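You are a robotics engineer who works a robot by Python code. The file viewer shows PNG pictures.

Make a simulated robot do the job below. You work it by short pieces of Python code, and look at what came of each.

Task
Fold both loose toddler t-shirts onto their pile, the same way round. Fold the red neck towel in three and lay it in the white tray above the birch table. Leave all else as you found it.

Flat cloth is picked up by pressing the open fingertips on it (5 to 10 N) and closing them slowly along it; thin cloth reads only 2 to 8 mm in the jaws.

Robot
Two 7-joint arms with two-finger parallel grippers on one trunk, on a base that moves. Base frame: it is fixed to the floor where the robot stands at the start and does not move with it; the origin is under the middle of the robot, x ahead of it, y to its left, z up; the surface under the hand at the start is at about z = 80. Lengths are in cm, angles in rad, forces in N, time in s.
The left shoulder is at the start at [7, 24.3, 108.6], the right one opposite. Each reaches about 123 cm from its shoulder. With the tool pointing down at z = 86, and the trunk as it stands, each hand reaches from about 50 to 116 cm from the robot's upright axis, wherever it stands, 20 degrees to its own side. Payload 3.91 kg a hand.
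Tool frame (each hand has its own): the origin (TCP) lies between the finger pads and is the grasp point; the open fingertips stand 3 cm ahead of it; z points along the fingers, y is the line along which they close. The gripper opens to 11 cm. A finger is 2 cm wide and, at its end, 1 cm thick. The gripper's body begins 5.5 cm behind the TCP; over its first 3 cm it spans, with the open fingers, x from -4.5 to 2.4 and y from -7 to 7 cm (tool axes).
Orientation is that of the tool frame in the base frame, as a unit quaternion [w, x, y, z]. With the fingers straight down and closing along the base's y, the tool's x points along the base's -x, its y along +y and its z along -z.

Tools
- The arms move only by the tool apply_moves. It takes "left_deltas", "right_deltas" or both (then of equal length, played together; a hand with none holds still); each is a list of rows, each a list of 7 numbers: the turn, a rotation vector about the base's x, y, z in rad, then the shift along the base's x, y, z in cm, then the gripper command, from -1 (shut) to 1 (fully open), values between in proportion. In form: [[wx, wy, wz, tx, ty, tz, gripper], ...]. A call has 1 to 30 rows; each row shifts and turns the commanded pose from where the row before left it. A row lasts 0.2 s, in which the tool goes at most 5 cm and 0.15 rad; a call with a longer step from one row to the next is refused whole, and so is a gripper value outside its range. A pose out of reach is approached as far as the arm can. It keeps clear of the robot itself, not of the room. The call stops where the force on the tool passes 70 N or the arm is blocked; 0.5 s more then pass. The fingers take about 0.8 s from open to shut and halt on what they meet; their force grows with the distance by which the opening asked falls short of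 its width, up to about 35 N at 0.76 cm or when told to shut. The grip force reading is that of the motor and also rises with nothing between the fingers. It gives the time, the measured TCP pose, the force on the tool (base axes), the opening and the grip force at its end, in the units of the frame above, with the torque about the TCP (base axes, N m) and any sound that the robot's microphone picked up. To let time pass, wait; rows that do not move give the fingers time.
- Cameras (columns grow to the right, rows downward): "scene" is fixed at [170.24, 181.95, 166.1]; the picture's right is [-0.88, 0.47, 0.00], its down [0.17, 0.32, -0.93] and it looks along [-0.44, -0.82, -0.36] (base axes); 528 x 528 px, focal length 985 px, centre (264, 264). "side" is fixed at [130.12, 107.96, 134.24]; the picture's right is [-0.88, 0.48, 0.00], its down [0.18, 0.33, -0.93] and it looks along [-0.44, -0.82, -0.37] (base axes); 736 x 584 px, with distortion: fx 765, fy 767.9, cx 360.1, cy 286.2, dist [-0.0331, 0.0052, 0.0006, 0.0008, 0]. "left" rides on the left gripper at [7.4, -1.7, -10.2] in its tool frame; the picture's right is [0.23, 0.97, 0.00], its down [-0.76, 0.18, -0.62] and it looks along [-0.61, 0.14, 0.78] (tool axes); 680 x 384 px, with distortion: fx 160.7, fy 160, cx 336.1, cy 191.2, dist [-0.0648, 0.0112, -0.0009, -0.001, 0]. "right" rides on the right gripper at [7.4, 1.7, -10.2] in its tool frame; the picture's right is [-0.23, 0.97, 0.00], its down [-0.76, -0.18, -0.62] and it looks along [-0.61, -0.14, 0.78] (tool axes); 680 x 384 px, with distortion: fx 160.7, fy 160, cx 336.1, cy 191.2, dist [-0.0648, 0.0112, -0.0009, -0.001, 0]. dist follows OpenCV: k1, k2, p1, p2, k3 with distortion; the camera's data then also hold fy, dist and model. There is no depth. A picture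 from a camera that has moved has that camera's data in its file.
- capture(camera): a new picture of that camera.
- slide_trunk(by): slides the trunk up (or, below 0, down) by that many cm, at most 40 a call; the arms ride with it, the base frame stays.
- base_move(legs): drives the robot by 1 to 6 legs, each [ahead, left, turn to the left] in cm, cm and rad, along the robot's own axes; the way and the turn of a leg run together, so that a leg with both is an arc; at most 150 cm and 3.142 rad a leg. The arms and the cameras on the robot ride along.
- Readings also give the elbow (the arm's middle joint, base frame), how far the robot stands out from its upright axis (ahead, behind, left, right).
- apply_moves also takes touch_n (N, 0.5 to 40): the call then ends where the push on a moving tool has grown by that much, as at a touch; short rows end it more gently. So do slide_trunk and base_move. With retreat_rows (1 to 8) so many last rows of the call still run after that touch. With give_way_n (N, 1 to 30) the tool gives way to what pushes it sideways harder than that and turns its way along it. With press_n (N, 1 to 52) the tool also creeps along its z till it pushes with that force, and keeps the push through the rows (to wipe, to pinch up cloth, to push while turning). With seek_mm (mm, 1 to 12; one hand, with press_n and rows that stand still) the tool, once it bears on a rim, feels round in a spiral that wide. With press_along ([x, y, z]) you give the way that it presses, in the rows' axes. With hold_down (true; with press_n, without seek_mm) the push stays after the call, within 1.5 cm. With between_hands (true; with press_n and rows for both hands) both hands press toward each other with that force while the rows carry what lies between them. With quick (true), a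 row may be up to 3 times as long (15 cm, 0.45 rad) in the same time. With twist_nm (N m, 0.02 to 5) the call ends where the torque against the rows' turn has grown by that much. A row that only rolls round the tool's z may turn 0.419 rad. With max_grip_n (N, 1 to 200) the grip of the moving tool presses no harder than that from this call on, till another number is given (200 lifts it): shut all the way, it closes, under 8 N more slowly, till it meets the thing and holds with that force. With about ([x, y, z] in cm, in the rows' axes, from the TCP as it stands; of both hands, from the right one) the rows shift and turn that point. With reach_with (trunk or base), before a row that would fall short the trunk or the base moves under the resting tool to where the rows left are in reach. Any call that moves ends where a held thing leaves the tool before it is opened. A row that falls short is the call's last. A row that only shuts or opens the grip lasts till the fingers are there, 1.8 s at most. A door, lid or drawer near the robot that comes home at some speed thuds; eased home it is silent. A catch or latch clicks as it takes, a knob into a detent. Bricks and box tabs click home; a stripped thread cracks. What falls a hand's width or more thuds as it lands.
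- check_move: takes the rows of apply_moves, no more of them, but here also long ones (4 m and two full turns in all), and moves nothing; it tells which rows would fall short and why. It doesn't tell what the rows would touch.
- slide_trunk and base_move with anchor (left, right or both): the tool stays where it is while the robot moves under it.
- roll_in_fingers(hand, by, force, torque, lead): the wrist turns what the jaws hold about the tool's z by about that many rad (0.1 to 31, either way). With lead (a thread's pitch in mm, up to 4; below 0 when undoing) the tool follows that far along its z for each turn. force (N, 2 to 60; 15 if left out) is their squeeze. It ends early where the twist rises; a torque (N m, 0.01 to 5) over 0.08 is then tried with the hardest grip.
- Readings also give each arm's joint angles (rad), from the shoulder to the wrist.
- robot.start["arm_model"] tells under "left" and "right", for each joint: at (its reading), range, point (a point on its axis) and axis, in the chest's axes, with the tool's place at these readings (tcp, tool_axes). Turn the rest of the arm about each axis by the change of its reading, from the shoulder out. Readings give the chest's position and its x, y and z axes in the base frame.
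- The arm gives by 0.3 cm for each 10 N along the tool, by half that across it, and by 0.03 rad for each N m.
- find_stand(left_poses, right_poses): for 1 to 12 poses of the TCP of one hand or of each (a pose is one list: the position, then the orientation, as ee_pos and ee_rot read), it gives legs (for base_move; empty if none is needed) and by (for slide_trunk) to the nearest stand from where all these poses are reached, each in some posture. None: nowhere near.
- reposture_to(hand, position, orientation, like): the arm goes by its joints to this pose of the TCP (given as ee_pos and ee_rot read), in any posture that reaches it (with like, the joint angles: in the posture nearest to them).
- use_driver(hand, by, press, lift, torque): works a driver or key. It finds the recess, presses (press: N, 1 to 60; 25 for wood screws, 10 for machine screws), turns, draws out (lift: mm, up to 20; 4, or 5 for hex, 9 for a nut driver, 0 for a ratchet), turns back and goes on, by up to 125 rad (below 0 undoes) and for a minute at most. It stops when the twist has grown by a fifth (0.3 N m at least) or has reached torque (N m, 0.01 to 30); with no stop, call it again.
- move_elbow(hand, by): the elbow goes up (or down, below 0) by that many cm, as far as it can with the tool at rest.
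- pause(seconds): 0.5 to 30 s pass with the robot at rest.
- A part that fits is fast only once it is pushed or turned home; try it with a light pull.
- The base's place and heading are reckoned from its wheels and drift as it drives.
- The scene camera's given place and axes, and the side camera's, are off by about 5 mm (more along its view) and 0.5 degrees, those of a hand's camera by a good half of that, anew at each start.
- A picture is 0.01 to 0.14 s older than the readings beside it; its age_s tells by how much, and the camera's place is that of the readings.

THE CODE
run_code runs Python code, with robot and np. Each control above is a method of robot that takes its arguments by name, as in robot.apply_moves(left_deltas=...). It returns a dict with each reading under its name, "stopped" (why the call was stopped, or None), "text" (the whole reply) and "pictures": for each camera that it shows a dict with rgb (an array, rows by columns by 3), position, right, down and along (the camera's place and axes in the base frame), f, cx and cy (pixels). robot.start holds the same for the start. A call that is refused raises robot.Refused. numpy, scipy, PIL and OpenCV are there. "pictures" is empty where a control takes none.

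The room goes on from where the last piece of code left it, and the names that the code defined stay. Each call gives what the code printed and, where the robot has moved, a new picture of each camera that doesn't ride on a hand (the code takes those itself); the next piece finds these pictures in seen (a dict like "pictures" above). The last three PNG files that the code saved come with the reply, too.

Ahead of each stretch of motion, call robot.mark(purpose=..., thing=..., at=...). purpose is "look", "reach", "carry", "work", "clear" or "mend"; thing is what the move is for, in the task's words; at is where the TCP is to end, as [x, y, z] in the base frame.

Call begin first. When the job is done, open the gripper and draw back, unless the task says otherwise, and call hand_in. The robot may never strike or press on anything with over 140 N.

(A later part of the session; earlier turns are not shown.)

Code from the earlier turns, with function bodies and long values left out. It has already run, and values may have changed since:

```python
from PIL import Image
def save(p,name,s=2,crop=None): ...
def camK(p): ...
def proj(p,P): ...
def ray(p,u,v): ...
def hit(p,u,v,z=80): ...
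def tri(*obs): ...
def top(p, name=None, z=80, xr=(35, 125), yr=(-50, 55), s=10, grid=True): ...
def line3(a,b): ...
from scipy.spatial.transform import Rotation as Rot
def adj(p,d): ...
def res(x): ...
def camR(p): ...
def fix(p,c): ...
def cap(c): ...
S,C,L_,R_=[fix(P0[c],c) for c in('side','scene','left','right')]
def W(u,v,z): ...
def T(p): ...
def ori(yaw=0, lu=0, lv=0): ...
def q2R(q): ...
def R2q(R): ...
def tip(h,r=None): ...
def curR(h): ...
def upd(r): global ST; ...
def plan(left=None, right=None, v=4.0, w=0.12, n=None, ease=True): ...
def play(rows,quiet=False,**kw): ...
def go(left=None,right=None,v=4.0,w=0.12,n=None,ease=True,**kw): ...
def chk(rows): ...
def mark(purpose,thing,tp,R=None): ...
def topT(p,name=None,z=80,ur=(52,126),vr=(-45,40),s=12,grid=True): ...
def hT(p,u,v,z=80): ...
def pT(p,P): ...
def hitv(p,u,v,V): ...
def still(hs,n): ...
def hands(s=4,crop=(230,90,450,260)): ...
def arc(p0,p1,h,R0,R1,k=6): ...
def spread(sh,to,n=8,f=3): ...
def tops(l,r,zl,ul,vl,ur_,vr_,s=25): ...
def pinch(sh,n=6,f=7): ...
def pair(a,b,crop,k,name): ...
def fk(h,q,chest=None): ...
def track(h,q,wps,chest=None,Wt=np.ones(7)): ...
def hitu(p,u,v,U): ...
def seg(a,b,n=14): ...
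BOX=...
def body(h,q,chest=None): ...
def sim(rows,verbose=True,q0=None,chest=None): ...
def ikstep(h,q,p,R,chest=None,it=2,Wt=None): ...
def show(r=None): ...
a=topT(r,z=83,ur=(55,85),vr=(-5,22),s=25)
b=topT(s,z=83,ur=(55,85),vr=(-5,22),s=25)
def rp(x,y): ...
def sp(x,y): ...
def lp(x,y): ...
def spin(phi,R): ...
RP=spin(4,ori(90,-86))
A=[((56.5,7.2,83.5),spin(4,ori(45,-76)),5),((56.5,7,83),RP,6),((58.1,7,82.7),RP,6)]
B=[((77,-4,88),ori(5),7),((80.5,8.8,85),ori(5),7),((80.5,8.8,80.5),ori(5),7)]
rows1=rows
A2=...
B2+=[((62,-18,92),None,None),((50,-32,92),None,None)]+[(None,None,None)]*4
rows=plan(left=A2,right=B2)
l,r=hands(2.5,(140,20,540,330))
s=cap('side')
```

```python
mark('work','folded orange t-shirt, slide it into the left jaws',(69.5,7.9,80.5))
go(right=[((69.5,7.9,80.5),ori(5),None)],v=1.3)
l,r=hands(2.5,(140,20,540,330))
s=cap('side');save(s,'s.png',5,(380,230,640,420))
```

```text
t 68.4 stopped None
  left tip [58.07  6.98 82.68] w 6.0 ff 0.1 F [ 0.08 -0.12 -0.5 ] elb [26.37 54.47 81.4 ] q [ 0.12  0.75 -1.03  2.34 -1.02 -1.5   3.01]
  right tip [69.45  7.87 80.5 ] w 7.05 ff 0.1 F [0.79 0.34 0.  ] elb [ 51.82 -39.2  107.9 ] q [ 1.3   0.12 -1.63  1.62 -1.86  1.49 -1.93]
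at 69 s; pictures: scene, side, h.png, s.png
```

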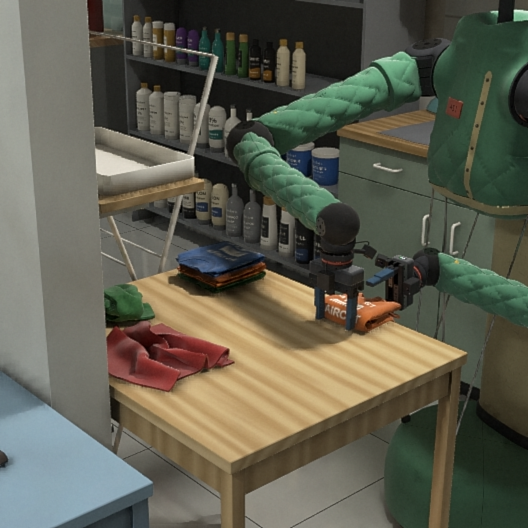

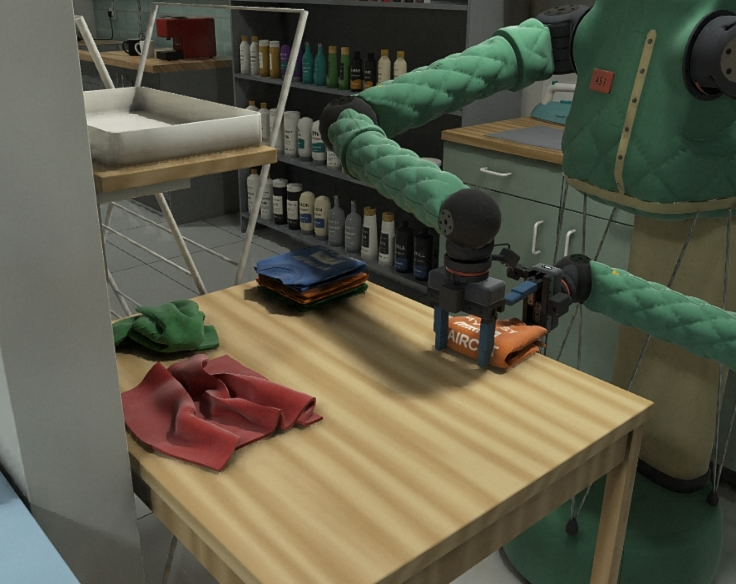

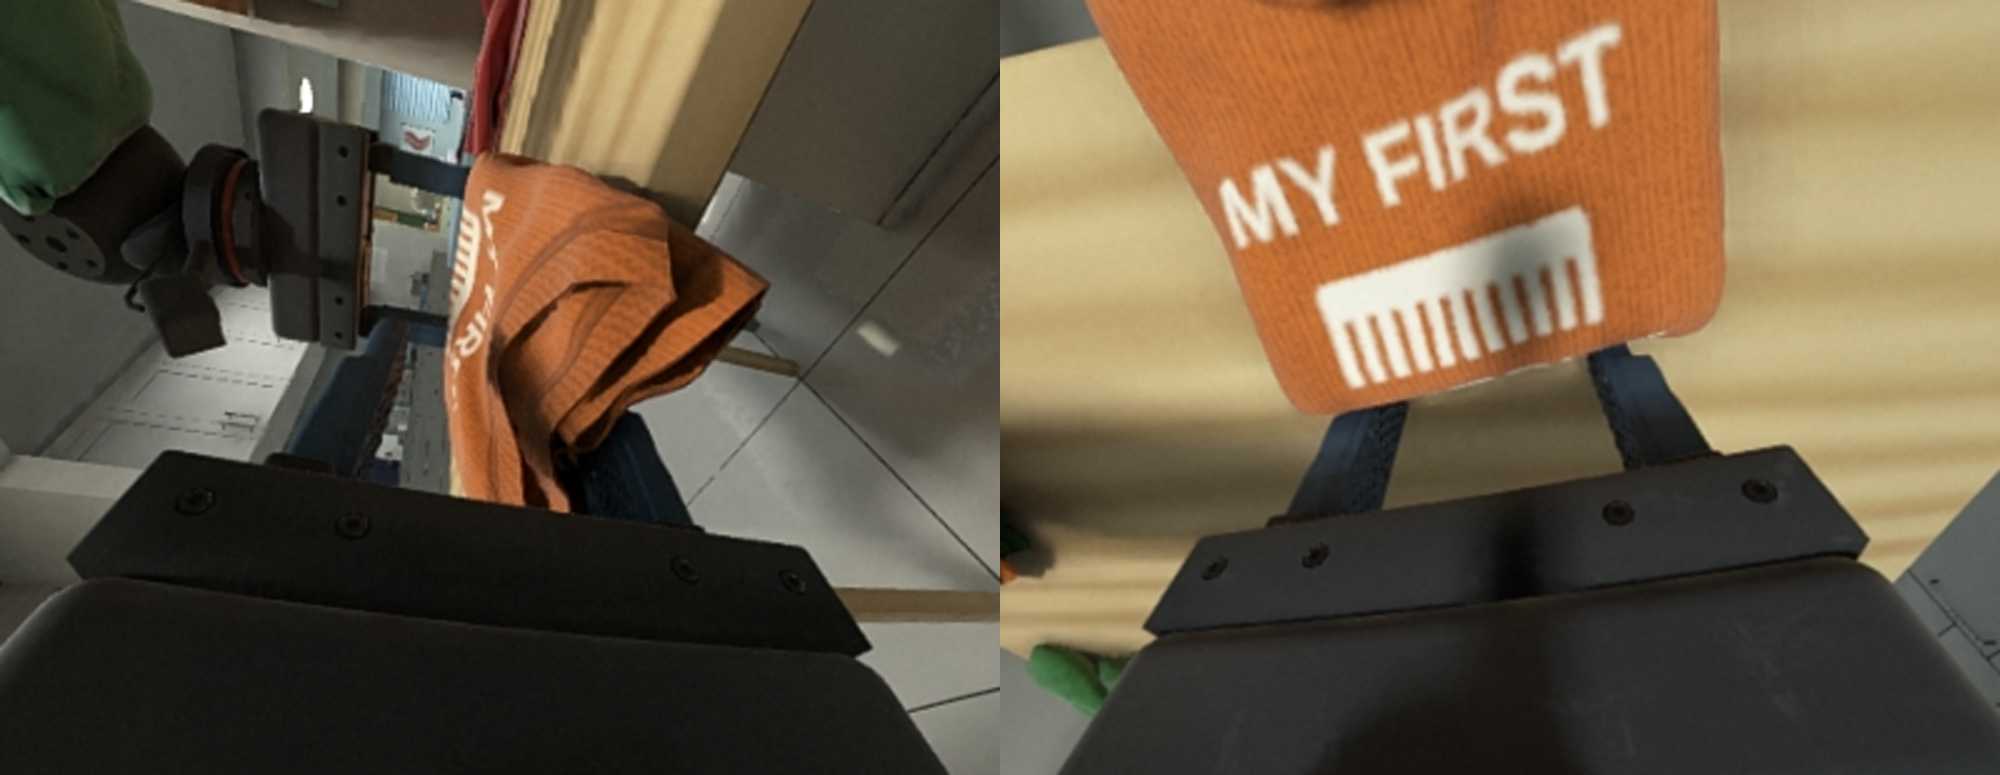

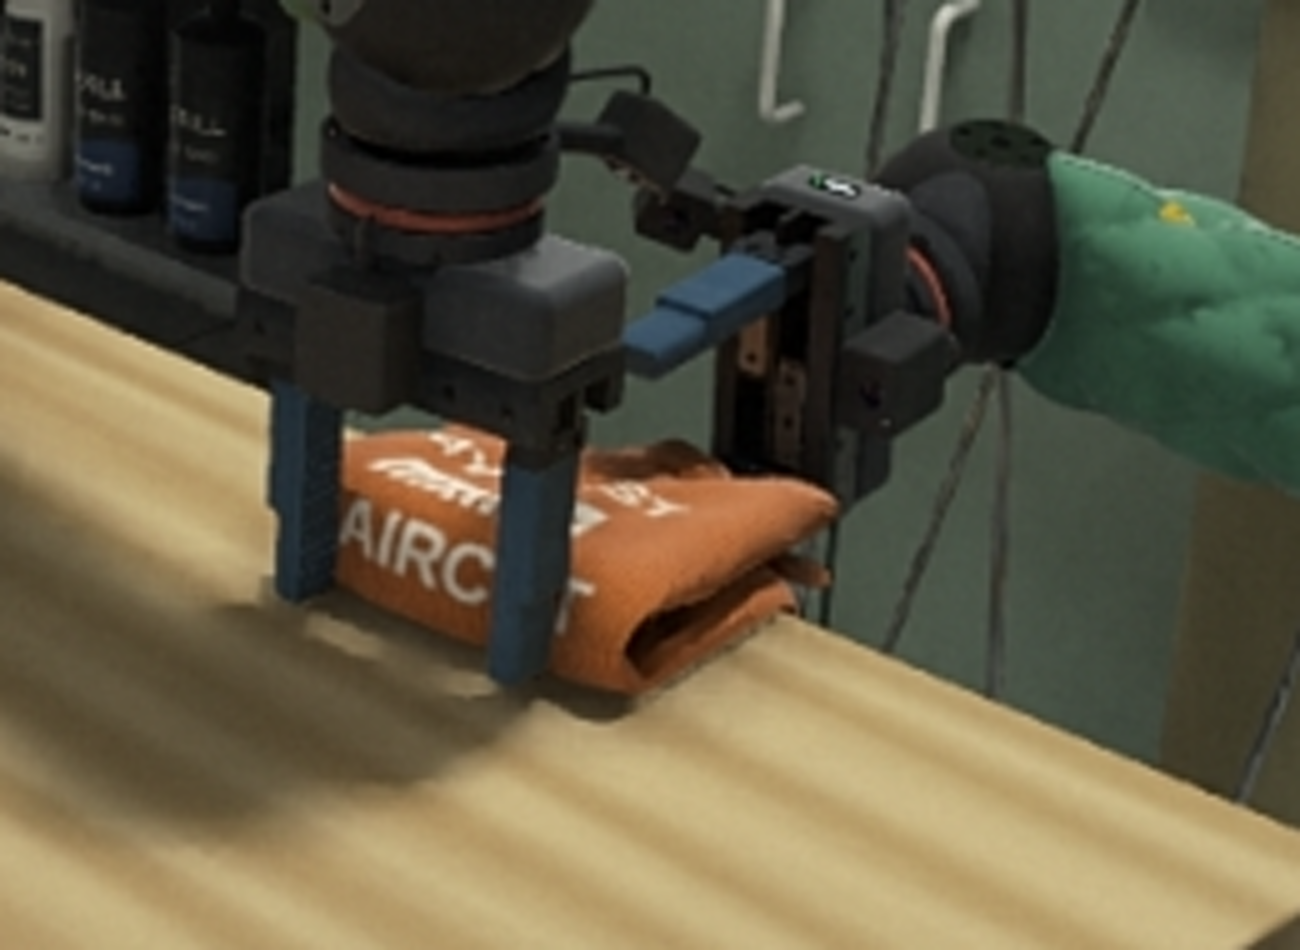

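```python
topT(r,'a.png',z=83,ur=(50,75),vr=(-5,22),s=25)
mark('reach','folded orange t-shirt',(58.1,7,80.35),RP)
rows=plan(left=[((58.1,7,81.5),RP,3),((58.1,7,80.4),RP,0),((58.1,7,80.35),RP,0),(None,None,None)],right=[((71,7.9,83),None,None),((71.5,4,91),None,None),((64,-14,93),ori(-5),None),((52,-30,92),ori(-15),None)],v=4.5)
sim(rows);play(rows)
l=cap('left');save(l,'l.png',3,(140,20,540,330))
s=cap('side');save(s,'s.png',6,(410,260,610,400))
```

```text
14 rows; tight: {'left joint': (0.02, 0, 7), 'right joint': (0.24, 13, 4), 'right rack': (4.45, 3, 'upper')}
    left elbow [ 5.07 44.17 73.43] [-0.3   0.41 -0.55  2.3  -1.16 -1.03  2.81]
    right elbow [ 25.77 -73.   115.53] [ 1.36  0.94 -1.51  2.28 -1.75  1.56 -1.77]
t 71.9 stopped None
  left tip [58.08  6.85 80.43] w 0.6 ff 24.0 F [-0.65  0.76  3.2 ] elb [19.96 52.83 78.6 ] q [-0.03  0.68 -0.88  2.29 -1.09 -1.36  2.99]
  right tip [ 51.94 -30.18  91.99] w 7.05 ff 0.1 F [-0.03  0.31  0.3 ] elb [ 25.96 -72.99 114.9 ] q [ 1.34  0.94 -1.5   2.27 -1.75  1.58 -1.77]
at 73 s; pictures: scene, side, a.png, l.png, s.png
```

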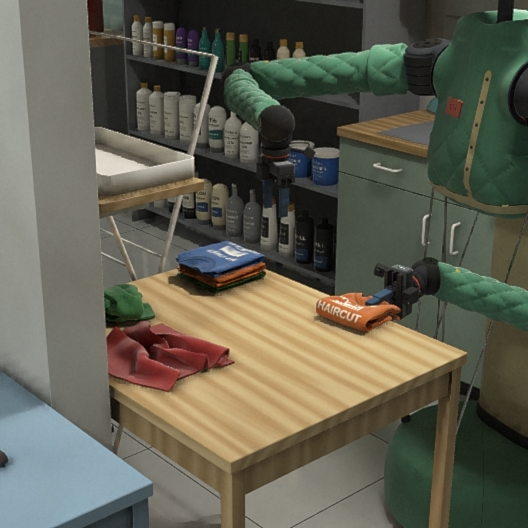

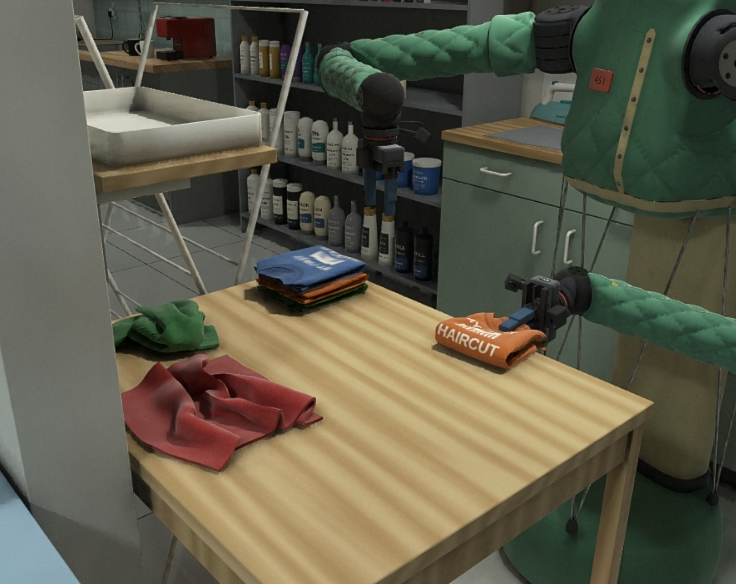

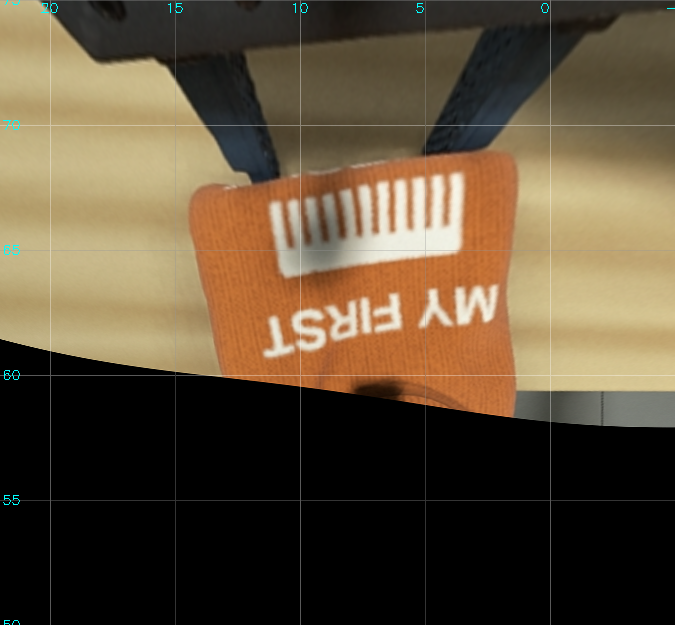

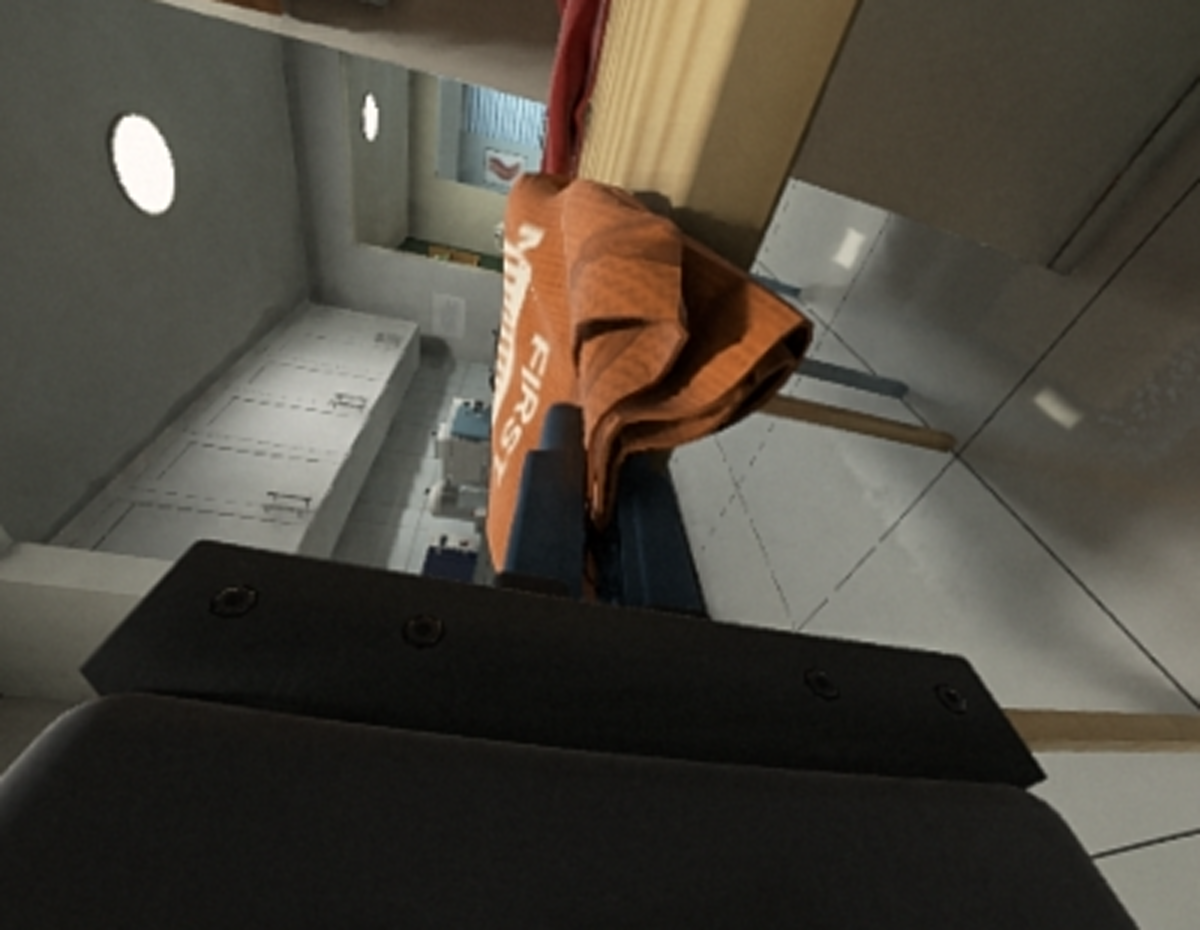

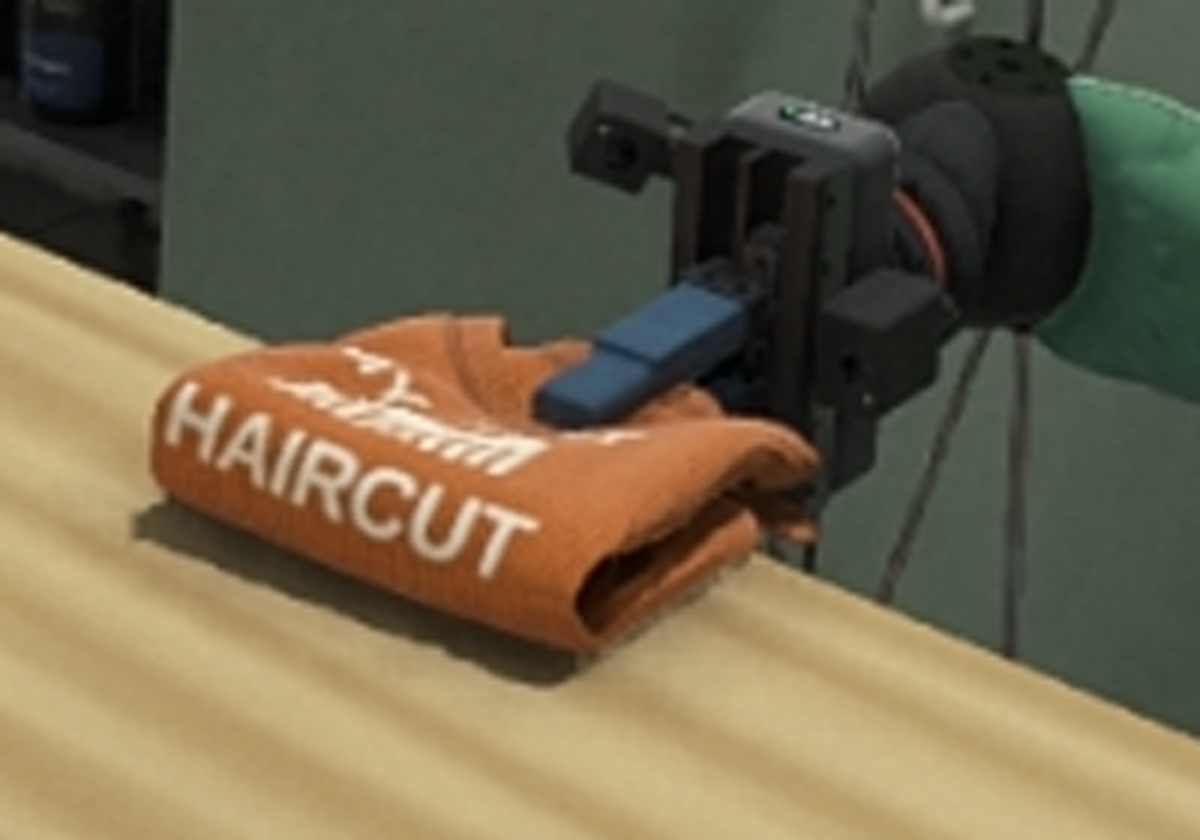

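```python
def RPl(phi,t): return spin(phi,ori(90,-t))
A=[((59,7,85),RPl(3,80),None),((66,7,94),RPl(-15,68),None),((73,0,98),RPl(-55,60),None),((73,-14,98),RPl(-100,58),None),((72,-24,97.5),RPl(-145,60),None),((71.5,-29,96),RPl(-180,64),None)]
rows=plan(left=A);sim(rows);chk(rows)
rows2=plan(left=A+[((72.6,-29,86.8),RPl(-180,66),None),((76,-29,87.3),RPl(-180,54),3),((80,-29,87),RPl(-180,38),3),((80,-15,95),RPl(-120,20),3)]);sim(rows2);chk(rows2)
```

```text
30 rows; tight: {'left joint': (0.02, 3, 4), 'left shelf': (1.38, 27, 'wrist')}
    left elbow [ 64.21  13.02 112.08] [ 1.37  0.12 -1.54  0.97  2.44 -1.96 -0.33]
    right elbow [ 25.63 -73.17 114.85] [ 1.34  0.94 -1.5   2.27 -1.75  1.58 -1.77]
30 rows: every row is in reach
45 rows; tight: {'left joint': (0.02, 28, 6), 'left shelf': (0.72, 35, 'wrist'), 'left pile': (1.75, 30, 'body'), 'left table': (4.89, 30, 'body')}
    left elbow [ 62.97  32.24 137.35] [ 1.91  0.46 -2.2   1.6   2.25 -0.92  0.47]
    right elbow [ 25.63 -73.17 114.85] [ 1.34  0.94 -1.5   2.27 -1.75  1.58 -1.77]
45 rows: every row is in reach
at 73 s; pictures: scene, side
```

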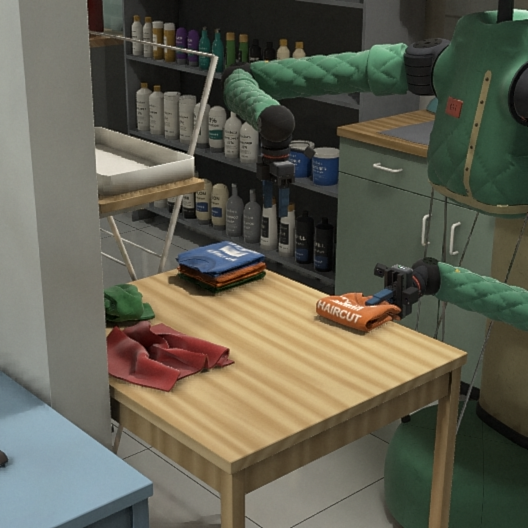

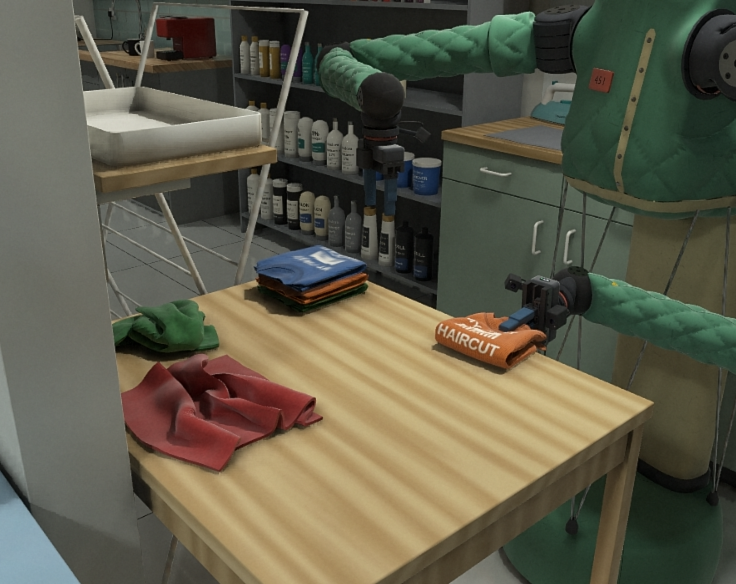

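```python
BOX['shelf']=((97,-39,112.4),(121,.5,118.8));BOX['bracket']=((103,-39,110),(121,.5,112.6))
mark('carry','folded orange t-shirt to the pile',(72.6,-29,86.8),RPl(-180,64))
rows=plan(left=[((59,7,85),RPl(3,80),None),((66,7,93),RPl(-15,70),None),((72,0,96.5),RPl(-55,64),None),((72,-12,97),RPl(-95,62),None)],v=3.5,w=.11);sim(rows);play(rows)
l,r=hands(1.5,(0,0,680,384))
s=cap('side');save(s,'s.png',4,(240,150,540,370))
```

```text
19 rows; tight: {'left joint': (0.03, 3, 4)}
    left elbow [ 51.76  52.37 102.27] [ 0.96  0.85 -1.09  1.95  1.82 -0.76  0.88]
    right elbow [ 25.63 -73.17 114.85] [ 1.34  0.94 -1.5   2.27 -1.75  1.58 -1.77]
t 77.5 stopped None
  left tip [ 72.12 -11.84  96.84] w 0.57 ff 23.4 F [ 0.17 -0.14 -0.8 ] elb [ 51.41  52.38 100.5 ] q [ 0.92  0.84 -1.03  1.96  1.77 -0.8   0.9 ]
  right tip [ 51.99 -30.13  92.05] w 7.05 ff 0.0 F [-0.1   0.02  0.  ] elb [ 25.84 -73.06 114.9 ] q [ 1.34  0.94 -1.49  2.28 -1.74  1.58 -1.77]
at 78 s; pictures: scene, side, s.png
```

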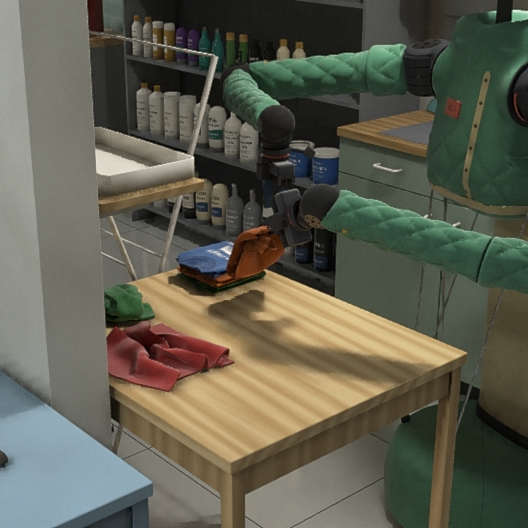

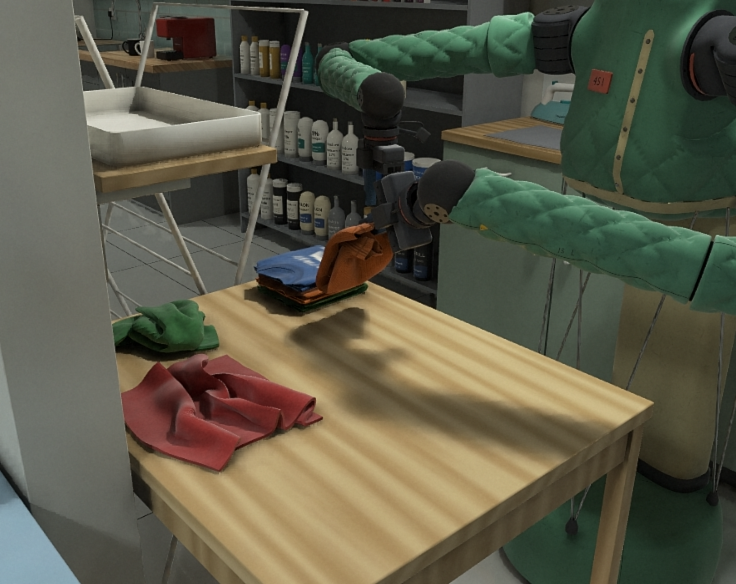

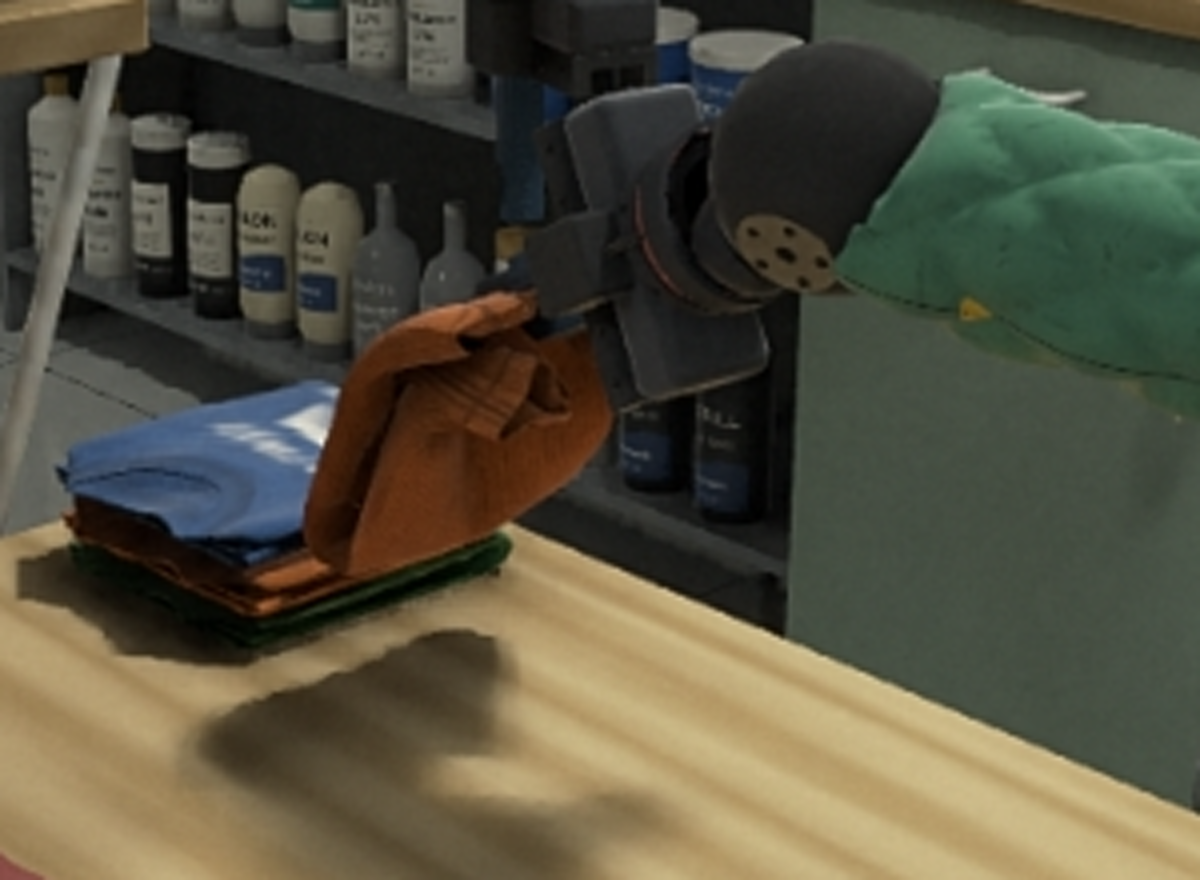

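```python
print(hitu(s,327,294,78.5),hitu(s,316,280,78.5))
rows=plan(left=[((70,-23,97.3),RPl(-140,62),None),((67.8,-29,96.3),RPl(-180,64),None)],v=3.5,w=.11);sim(rows);play(rows)
l,r=hands(1.5,(0,0,680,384))
s=cap('side');save(s,'s.png',5,(180,130,440,340))
```

```text
[ 78.5  -13.89  85.97] [ 78.5  -16.8   87.55]
15 rows; tight: {'left joint': (0.12, 13, 6), 'left shelf': (5.22, 11, 'wrist')}
    left elbow [ 64.7   15.95 110.4 ] [ 1.34  0.17 -1.49  1.14  2.41 -1.88 -0.24]
    right elbow [ 25.92 -73.25 114.83] [ 1.34  0.94 -1.49  2.28 -1.74  1.58 -1.77]
t 82.3 stopped None
  left tip [ 67.74 -29.07  96.35] w 0.57 ff 22.8 F [ 0.2  -0.04 -0.7 ] elb [ 63.39  16.01 106.3 ] q [ 1.25  0.16 -1.32  1.15  2.28 -1.95 -0.15]
  right tip [ 51.97 -30.22  92.03] w 7.05 ff 0.1 F [ 0.17 -0.14  0.2 ] elb [ 25.96 -72.99 115.  ] q [ 1.34  0.94 -1.49  2.28 -1.75  1.58 -1.76]
at 82 s; pictures: scene, side, s.png
```

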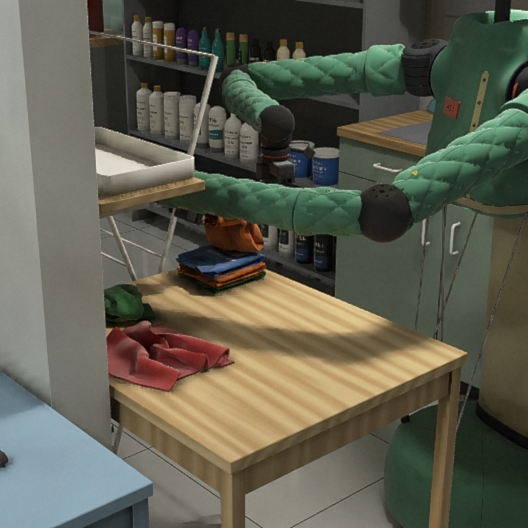

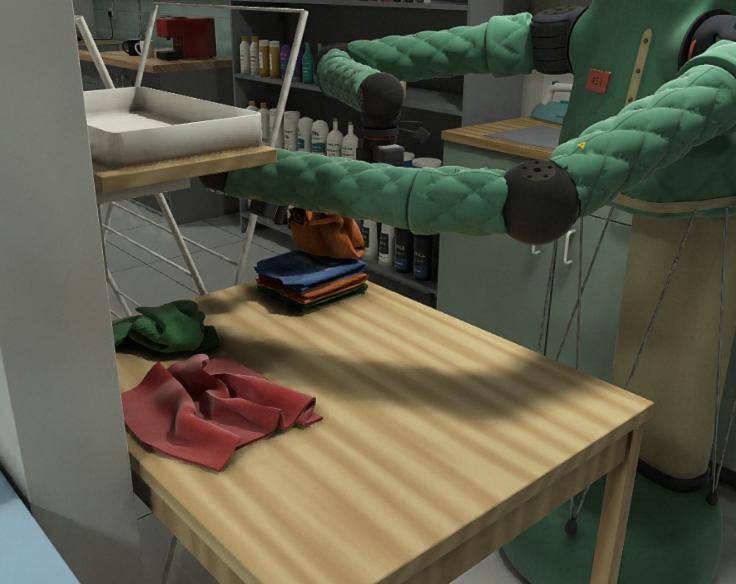

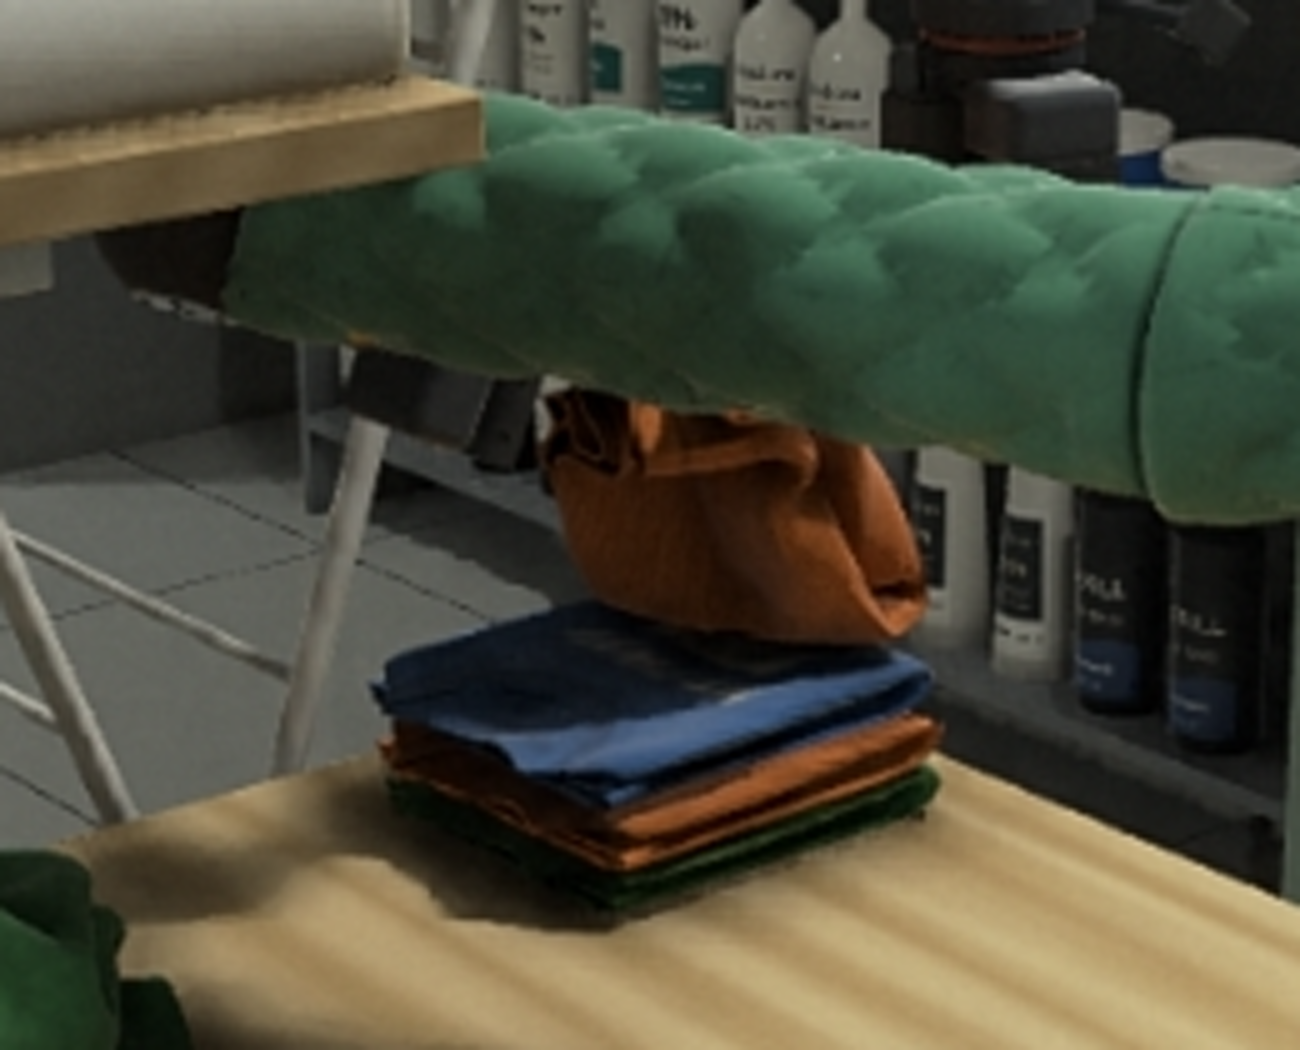

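```python
save(l,'l.png',2.5);save(r,'r.png',2.5)
print(hitv(s,180+890/5,130+640/5,-22.6),hitv(s,180+927/5,130+600/5,-22.6))
```

```text
[ 64.28 -22.6   86.54] [ 62.49 -22.6   87.68]
at 82 s; pictures: l.png, r.png
```

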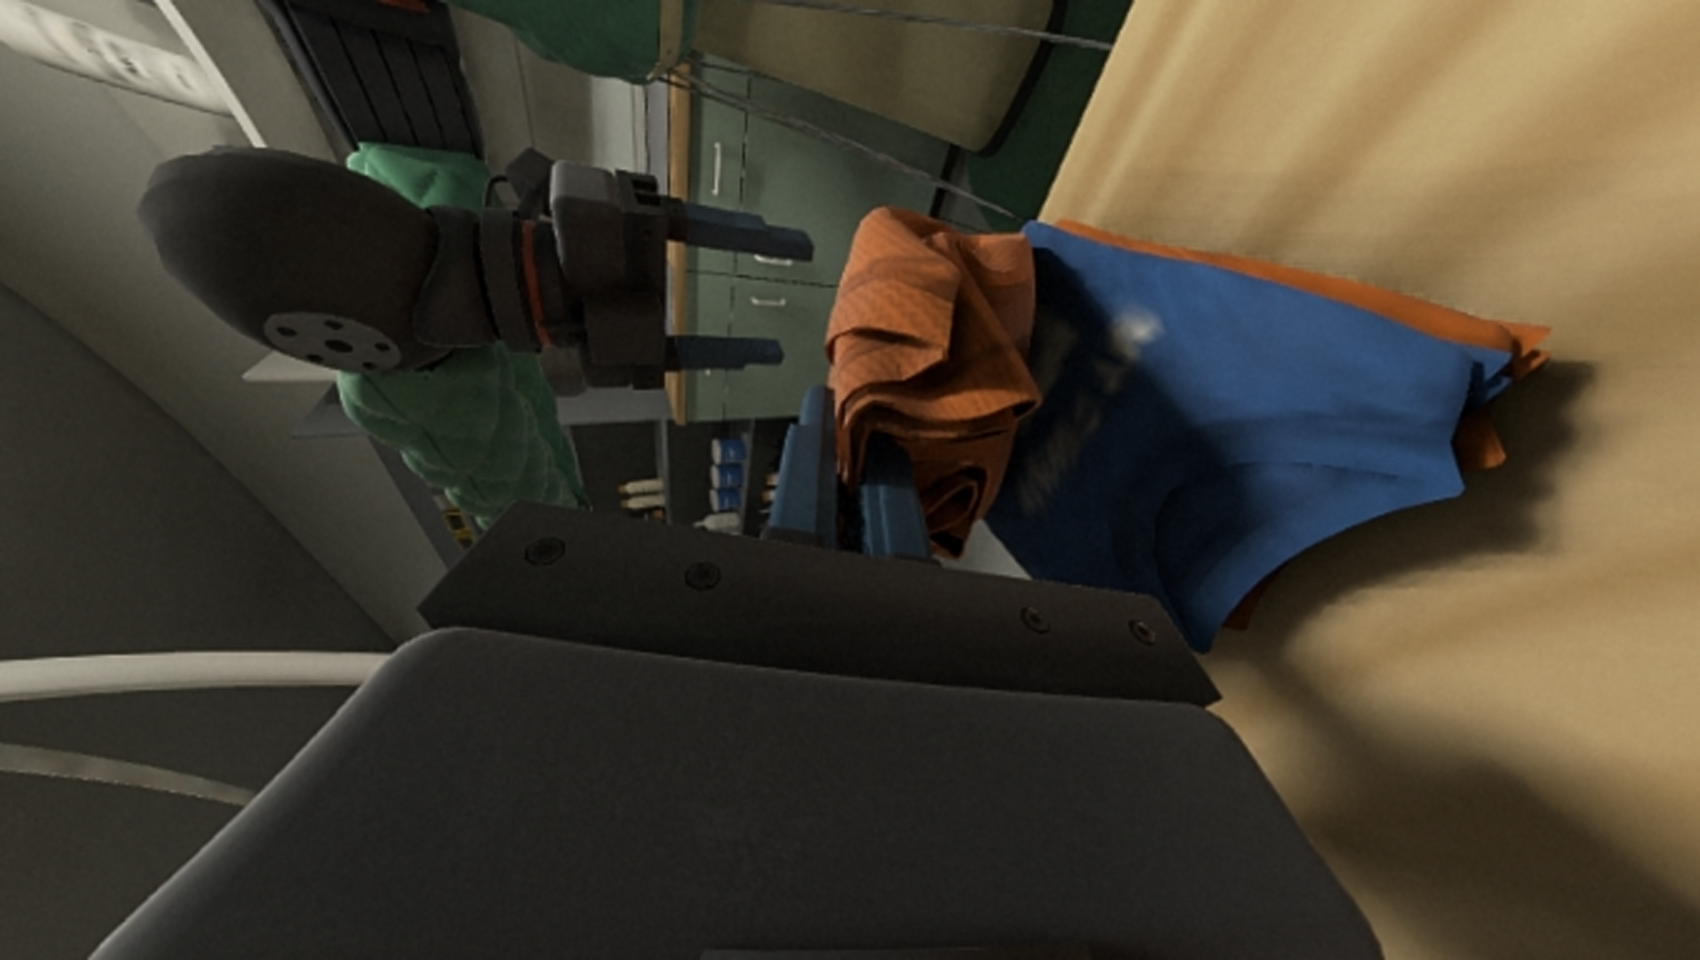

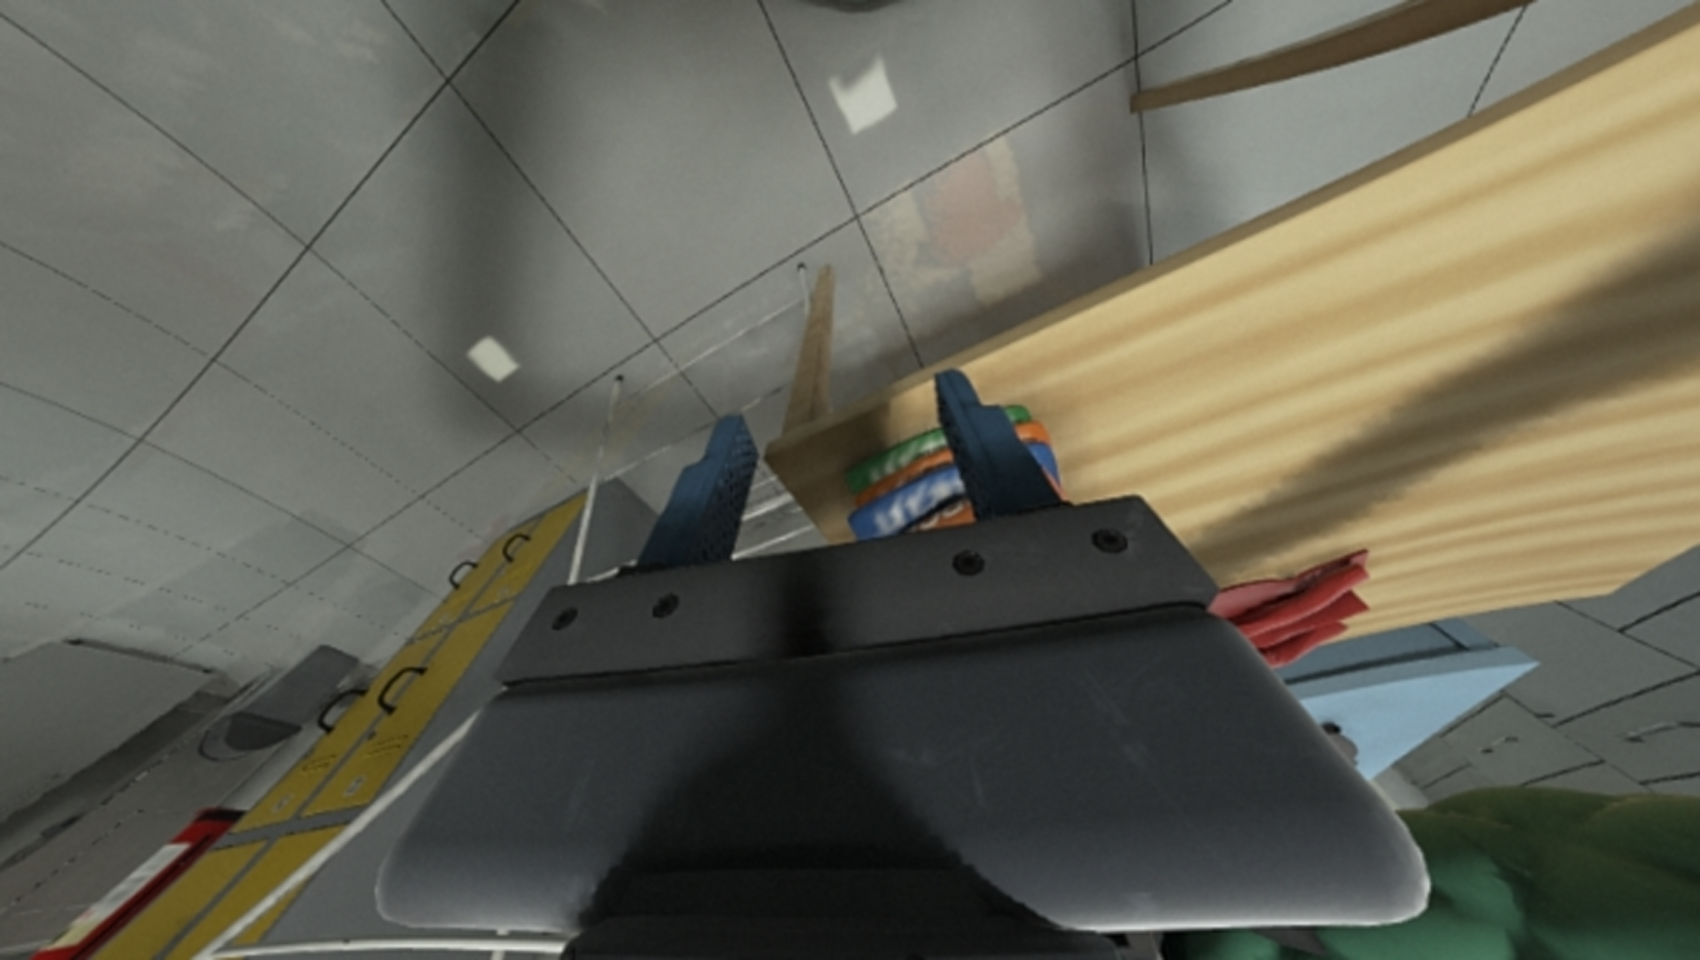

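```python
rows=plan(left=[((68,-29,94.8),None,None),((71.3,-29,92.2),None,None),((73.2,-29,89.6),None,None),((72.7,-29,86.9),RPl(-180,65),None)],v=1.3);sim(rows);play(rows)
l=cap('left');save(l,'l.png',2.5)
s=cap('side');save(s,'s.png',6,(180,170,400,340))
```

```text
11 rows; tight: {'left joint': (0.1, 0, 6), 'left shelf': (5.75, 4, 'wrist'), 'left pile': (2.01, 10, 'body'), 'left table': (4.98, 10, 'body')}
    left elbow [ 64.47   8.92 114.94] [ 1.46  0.04 -1.97  0.86  2.68 -1.85 -0.6 ]
    right elbow [ 26.13 -73.54 114.62] [ 1.34  0.94 -1.49  2.28 -1.75  1.58 -1.76]
t 84.9 stopped None
  left tip [ 72.95 -28.99  87.42] w 0.57 ff 22.1 F [ 3.22  0.2  12.9 ] elb [ 62.68  10.94 106.7 ] q [ 1.27  0.07 -1.5   0.84  2.3  -1.99 -0.43]
  right tip [ 51.94 -30.17  92.06] w 7.05 ff 0.1 F [ 0.17 -0.14  0.  ] elb [ 25.96 -72.99 115.  ] q [ 1.34  0.94 -1.49  2.28 -1.75  1.58 -1.76]
at 85 s; pictures: scene, side, l.png, s.png
```

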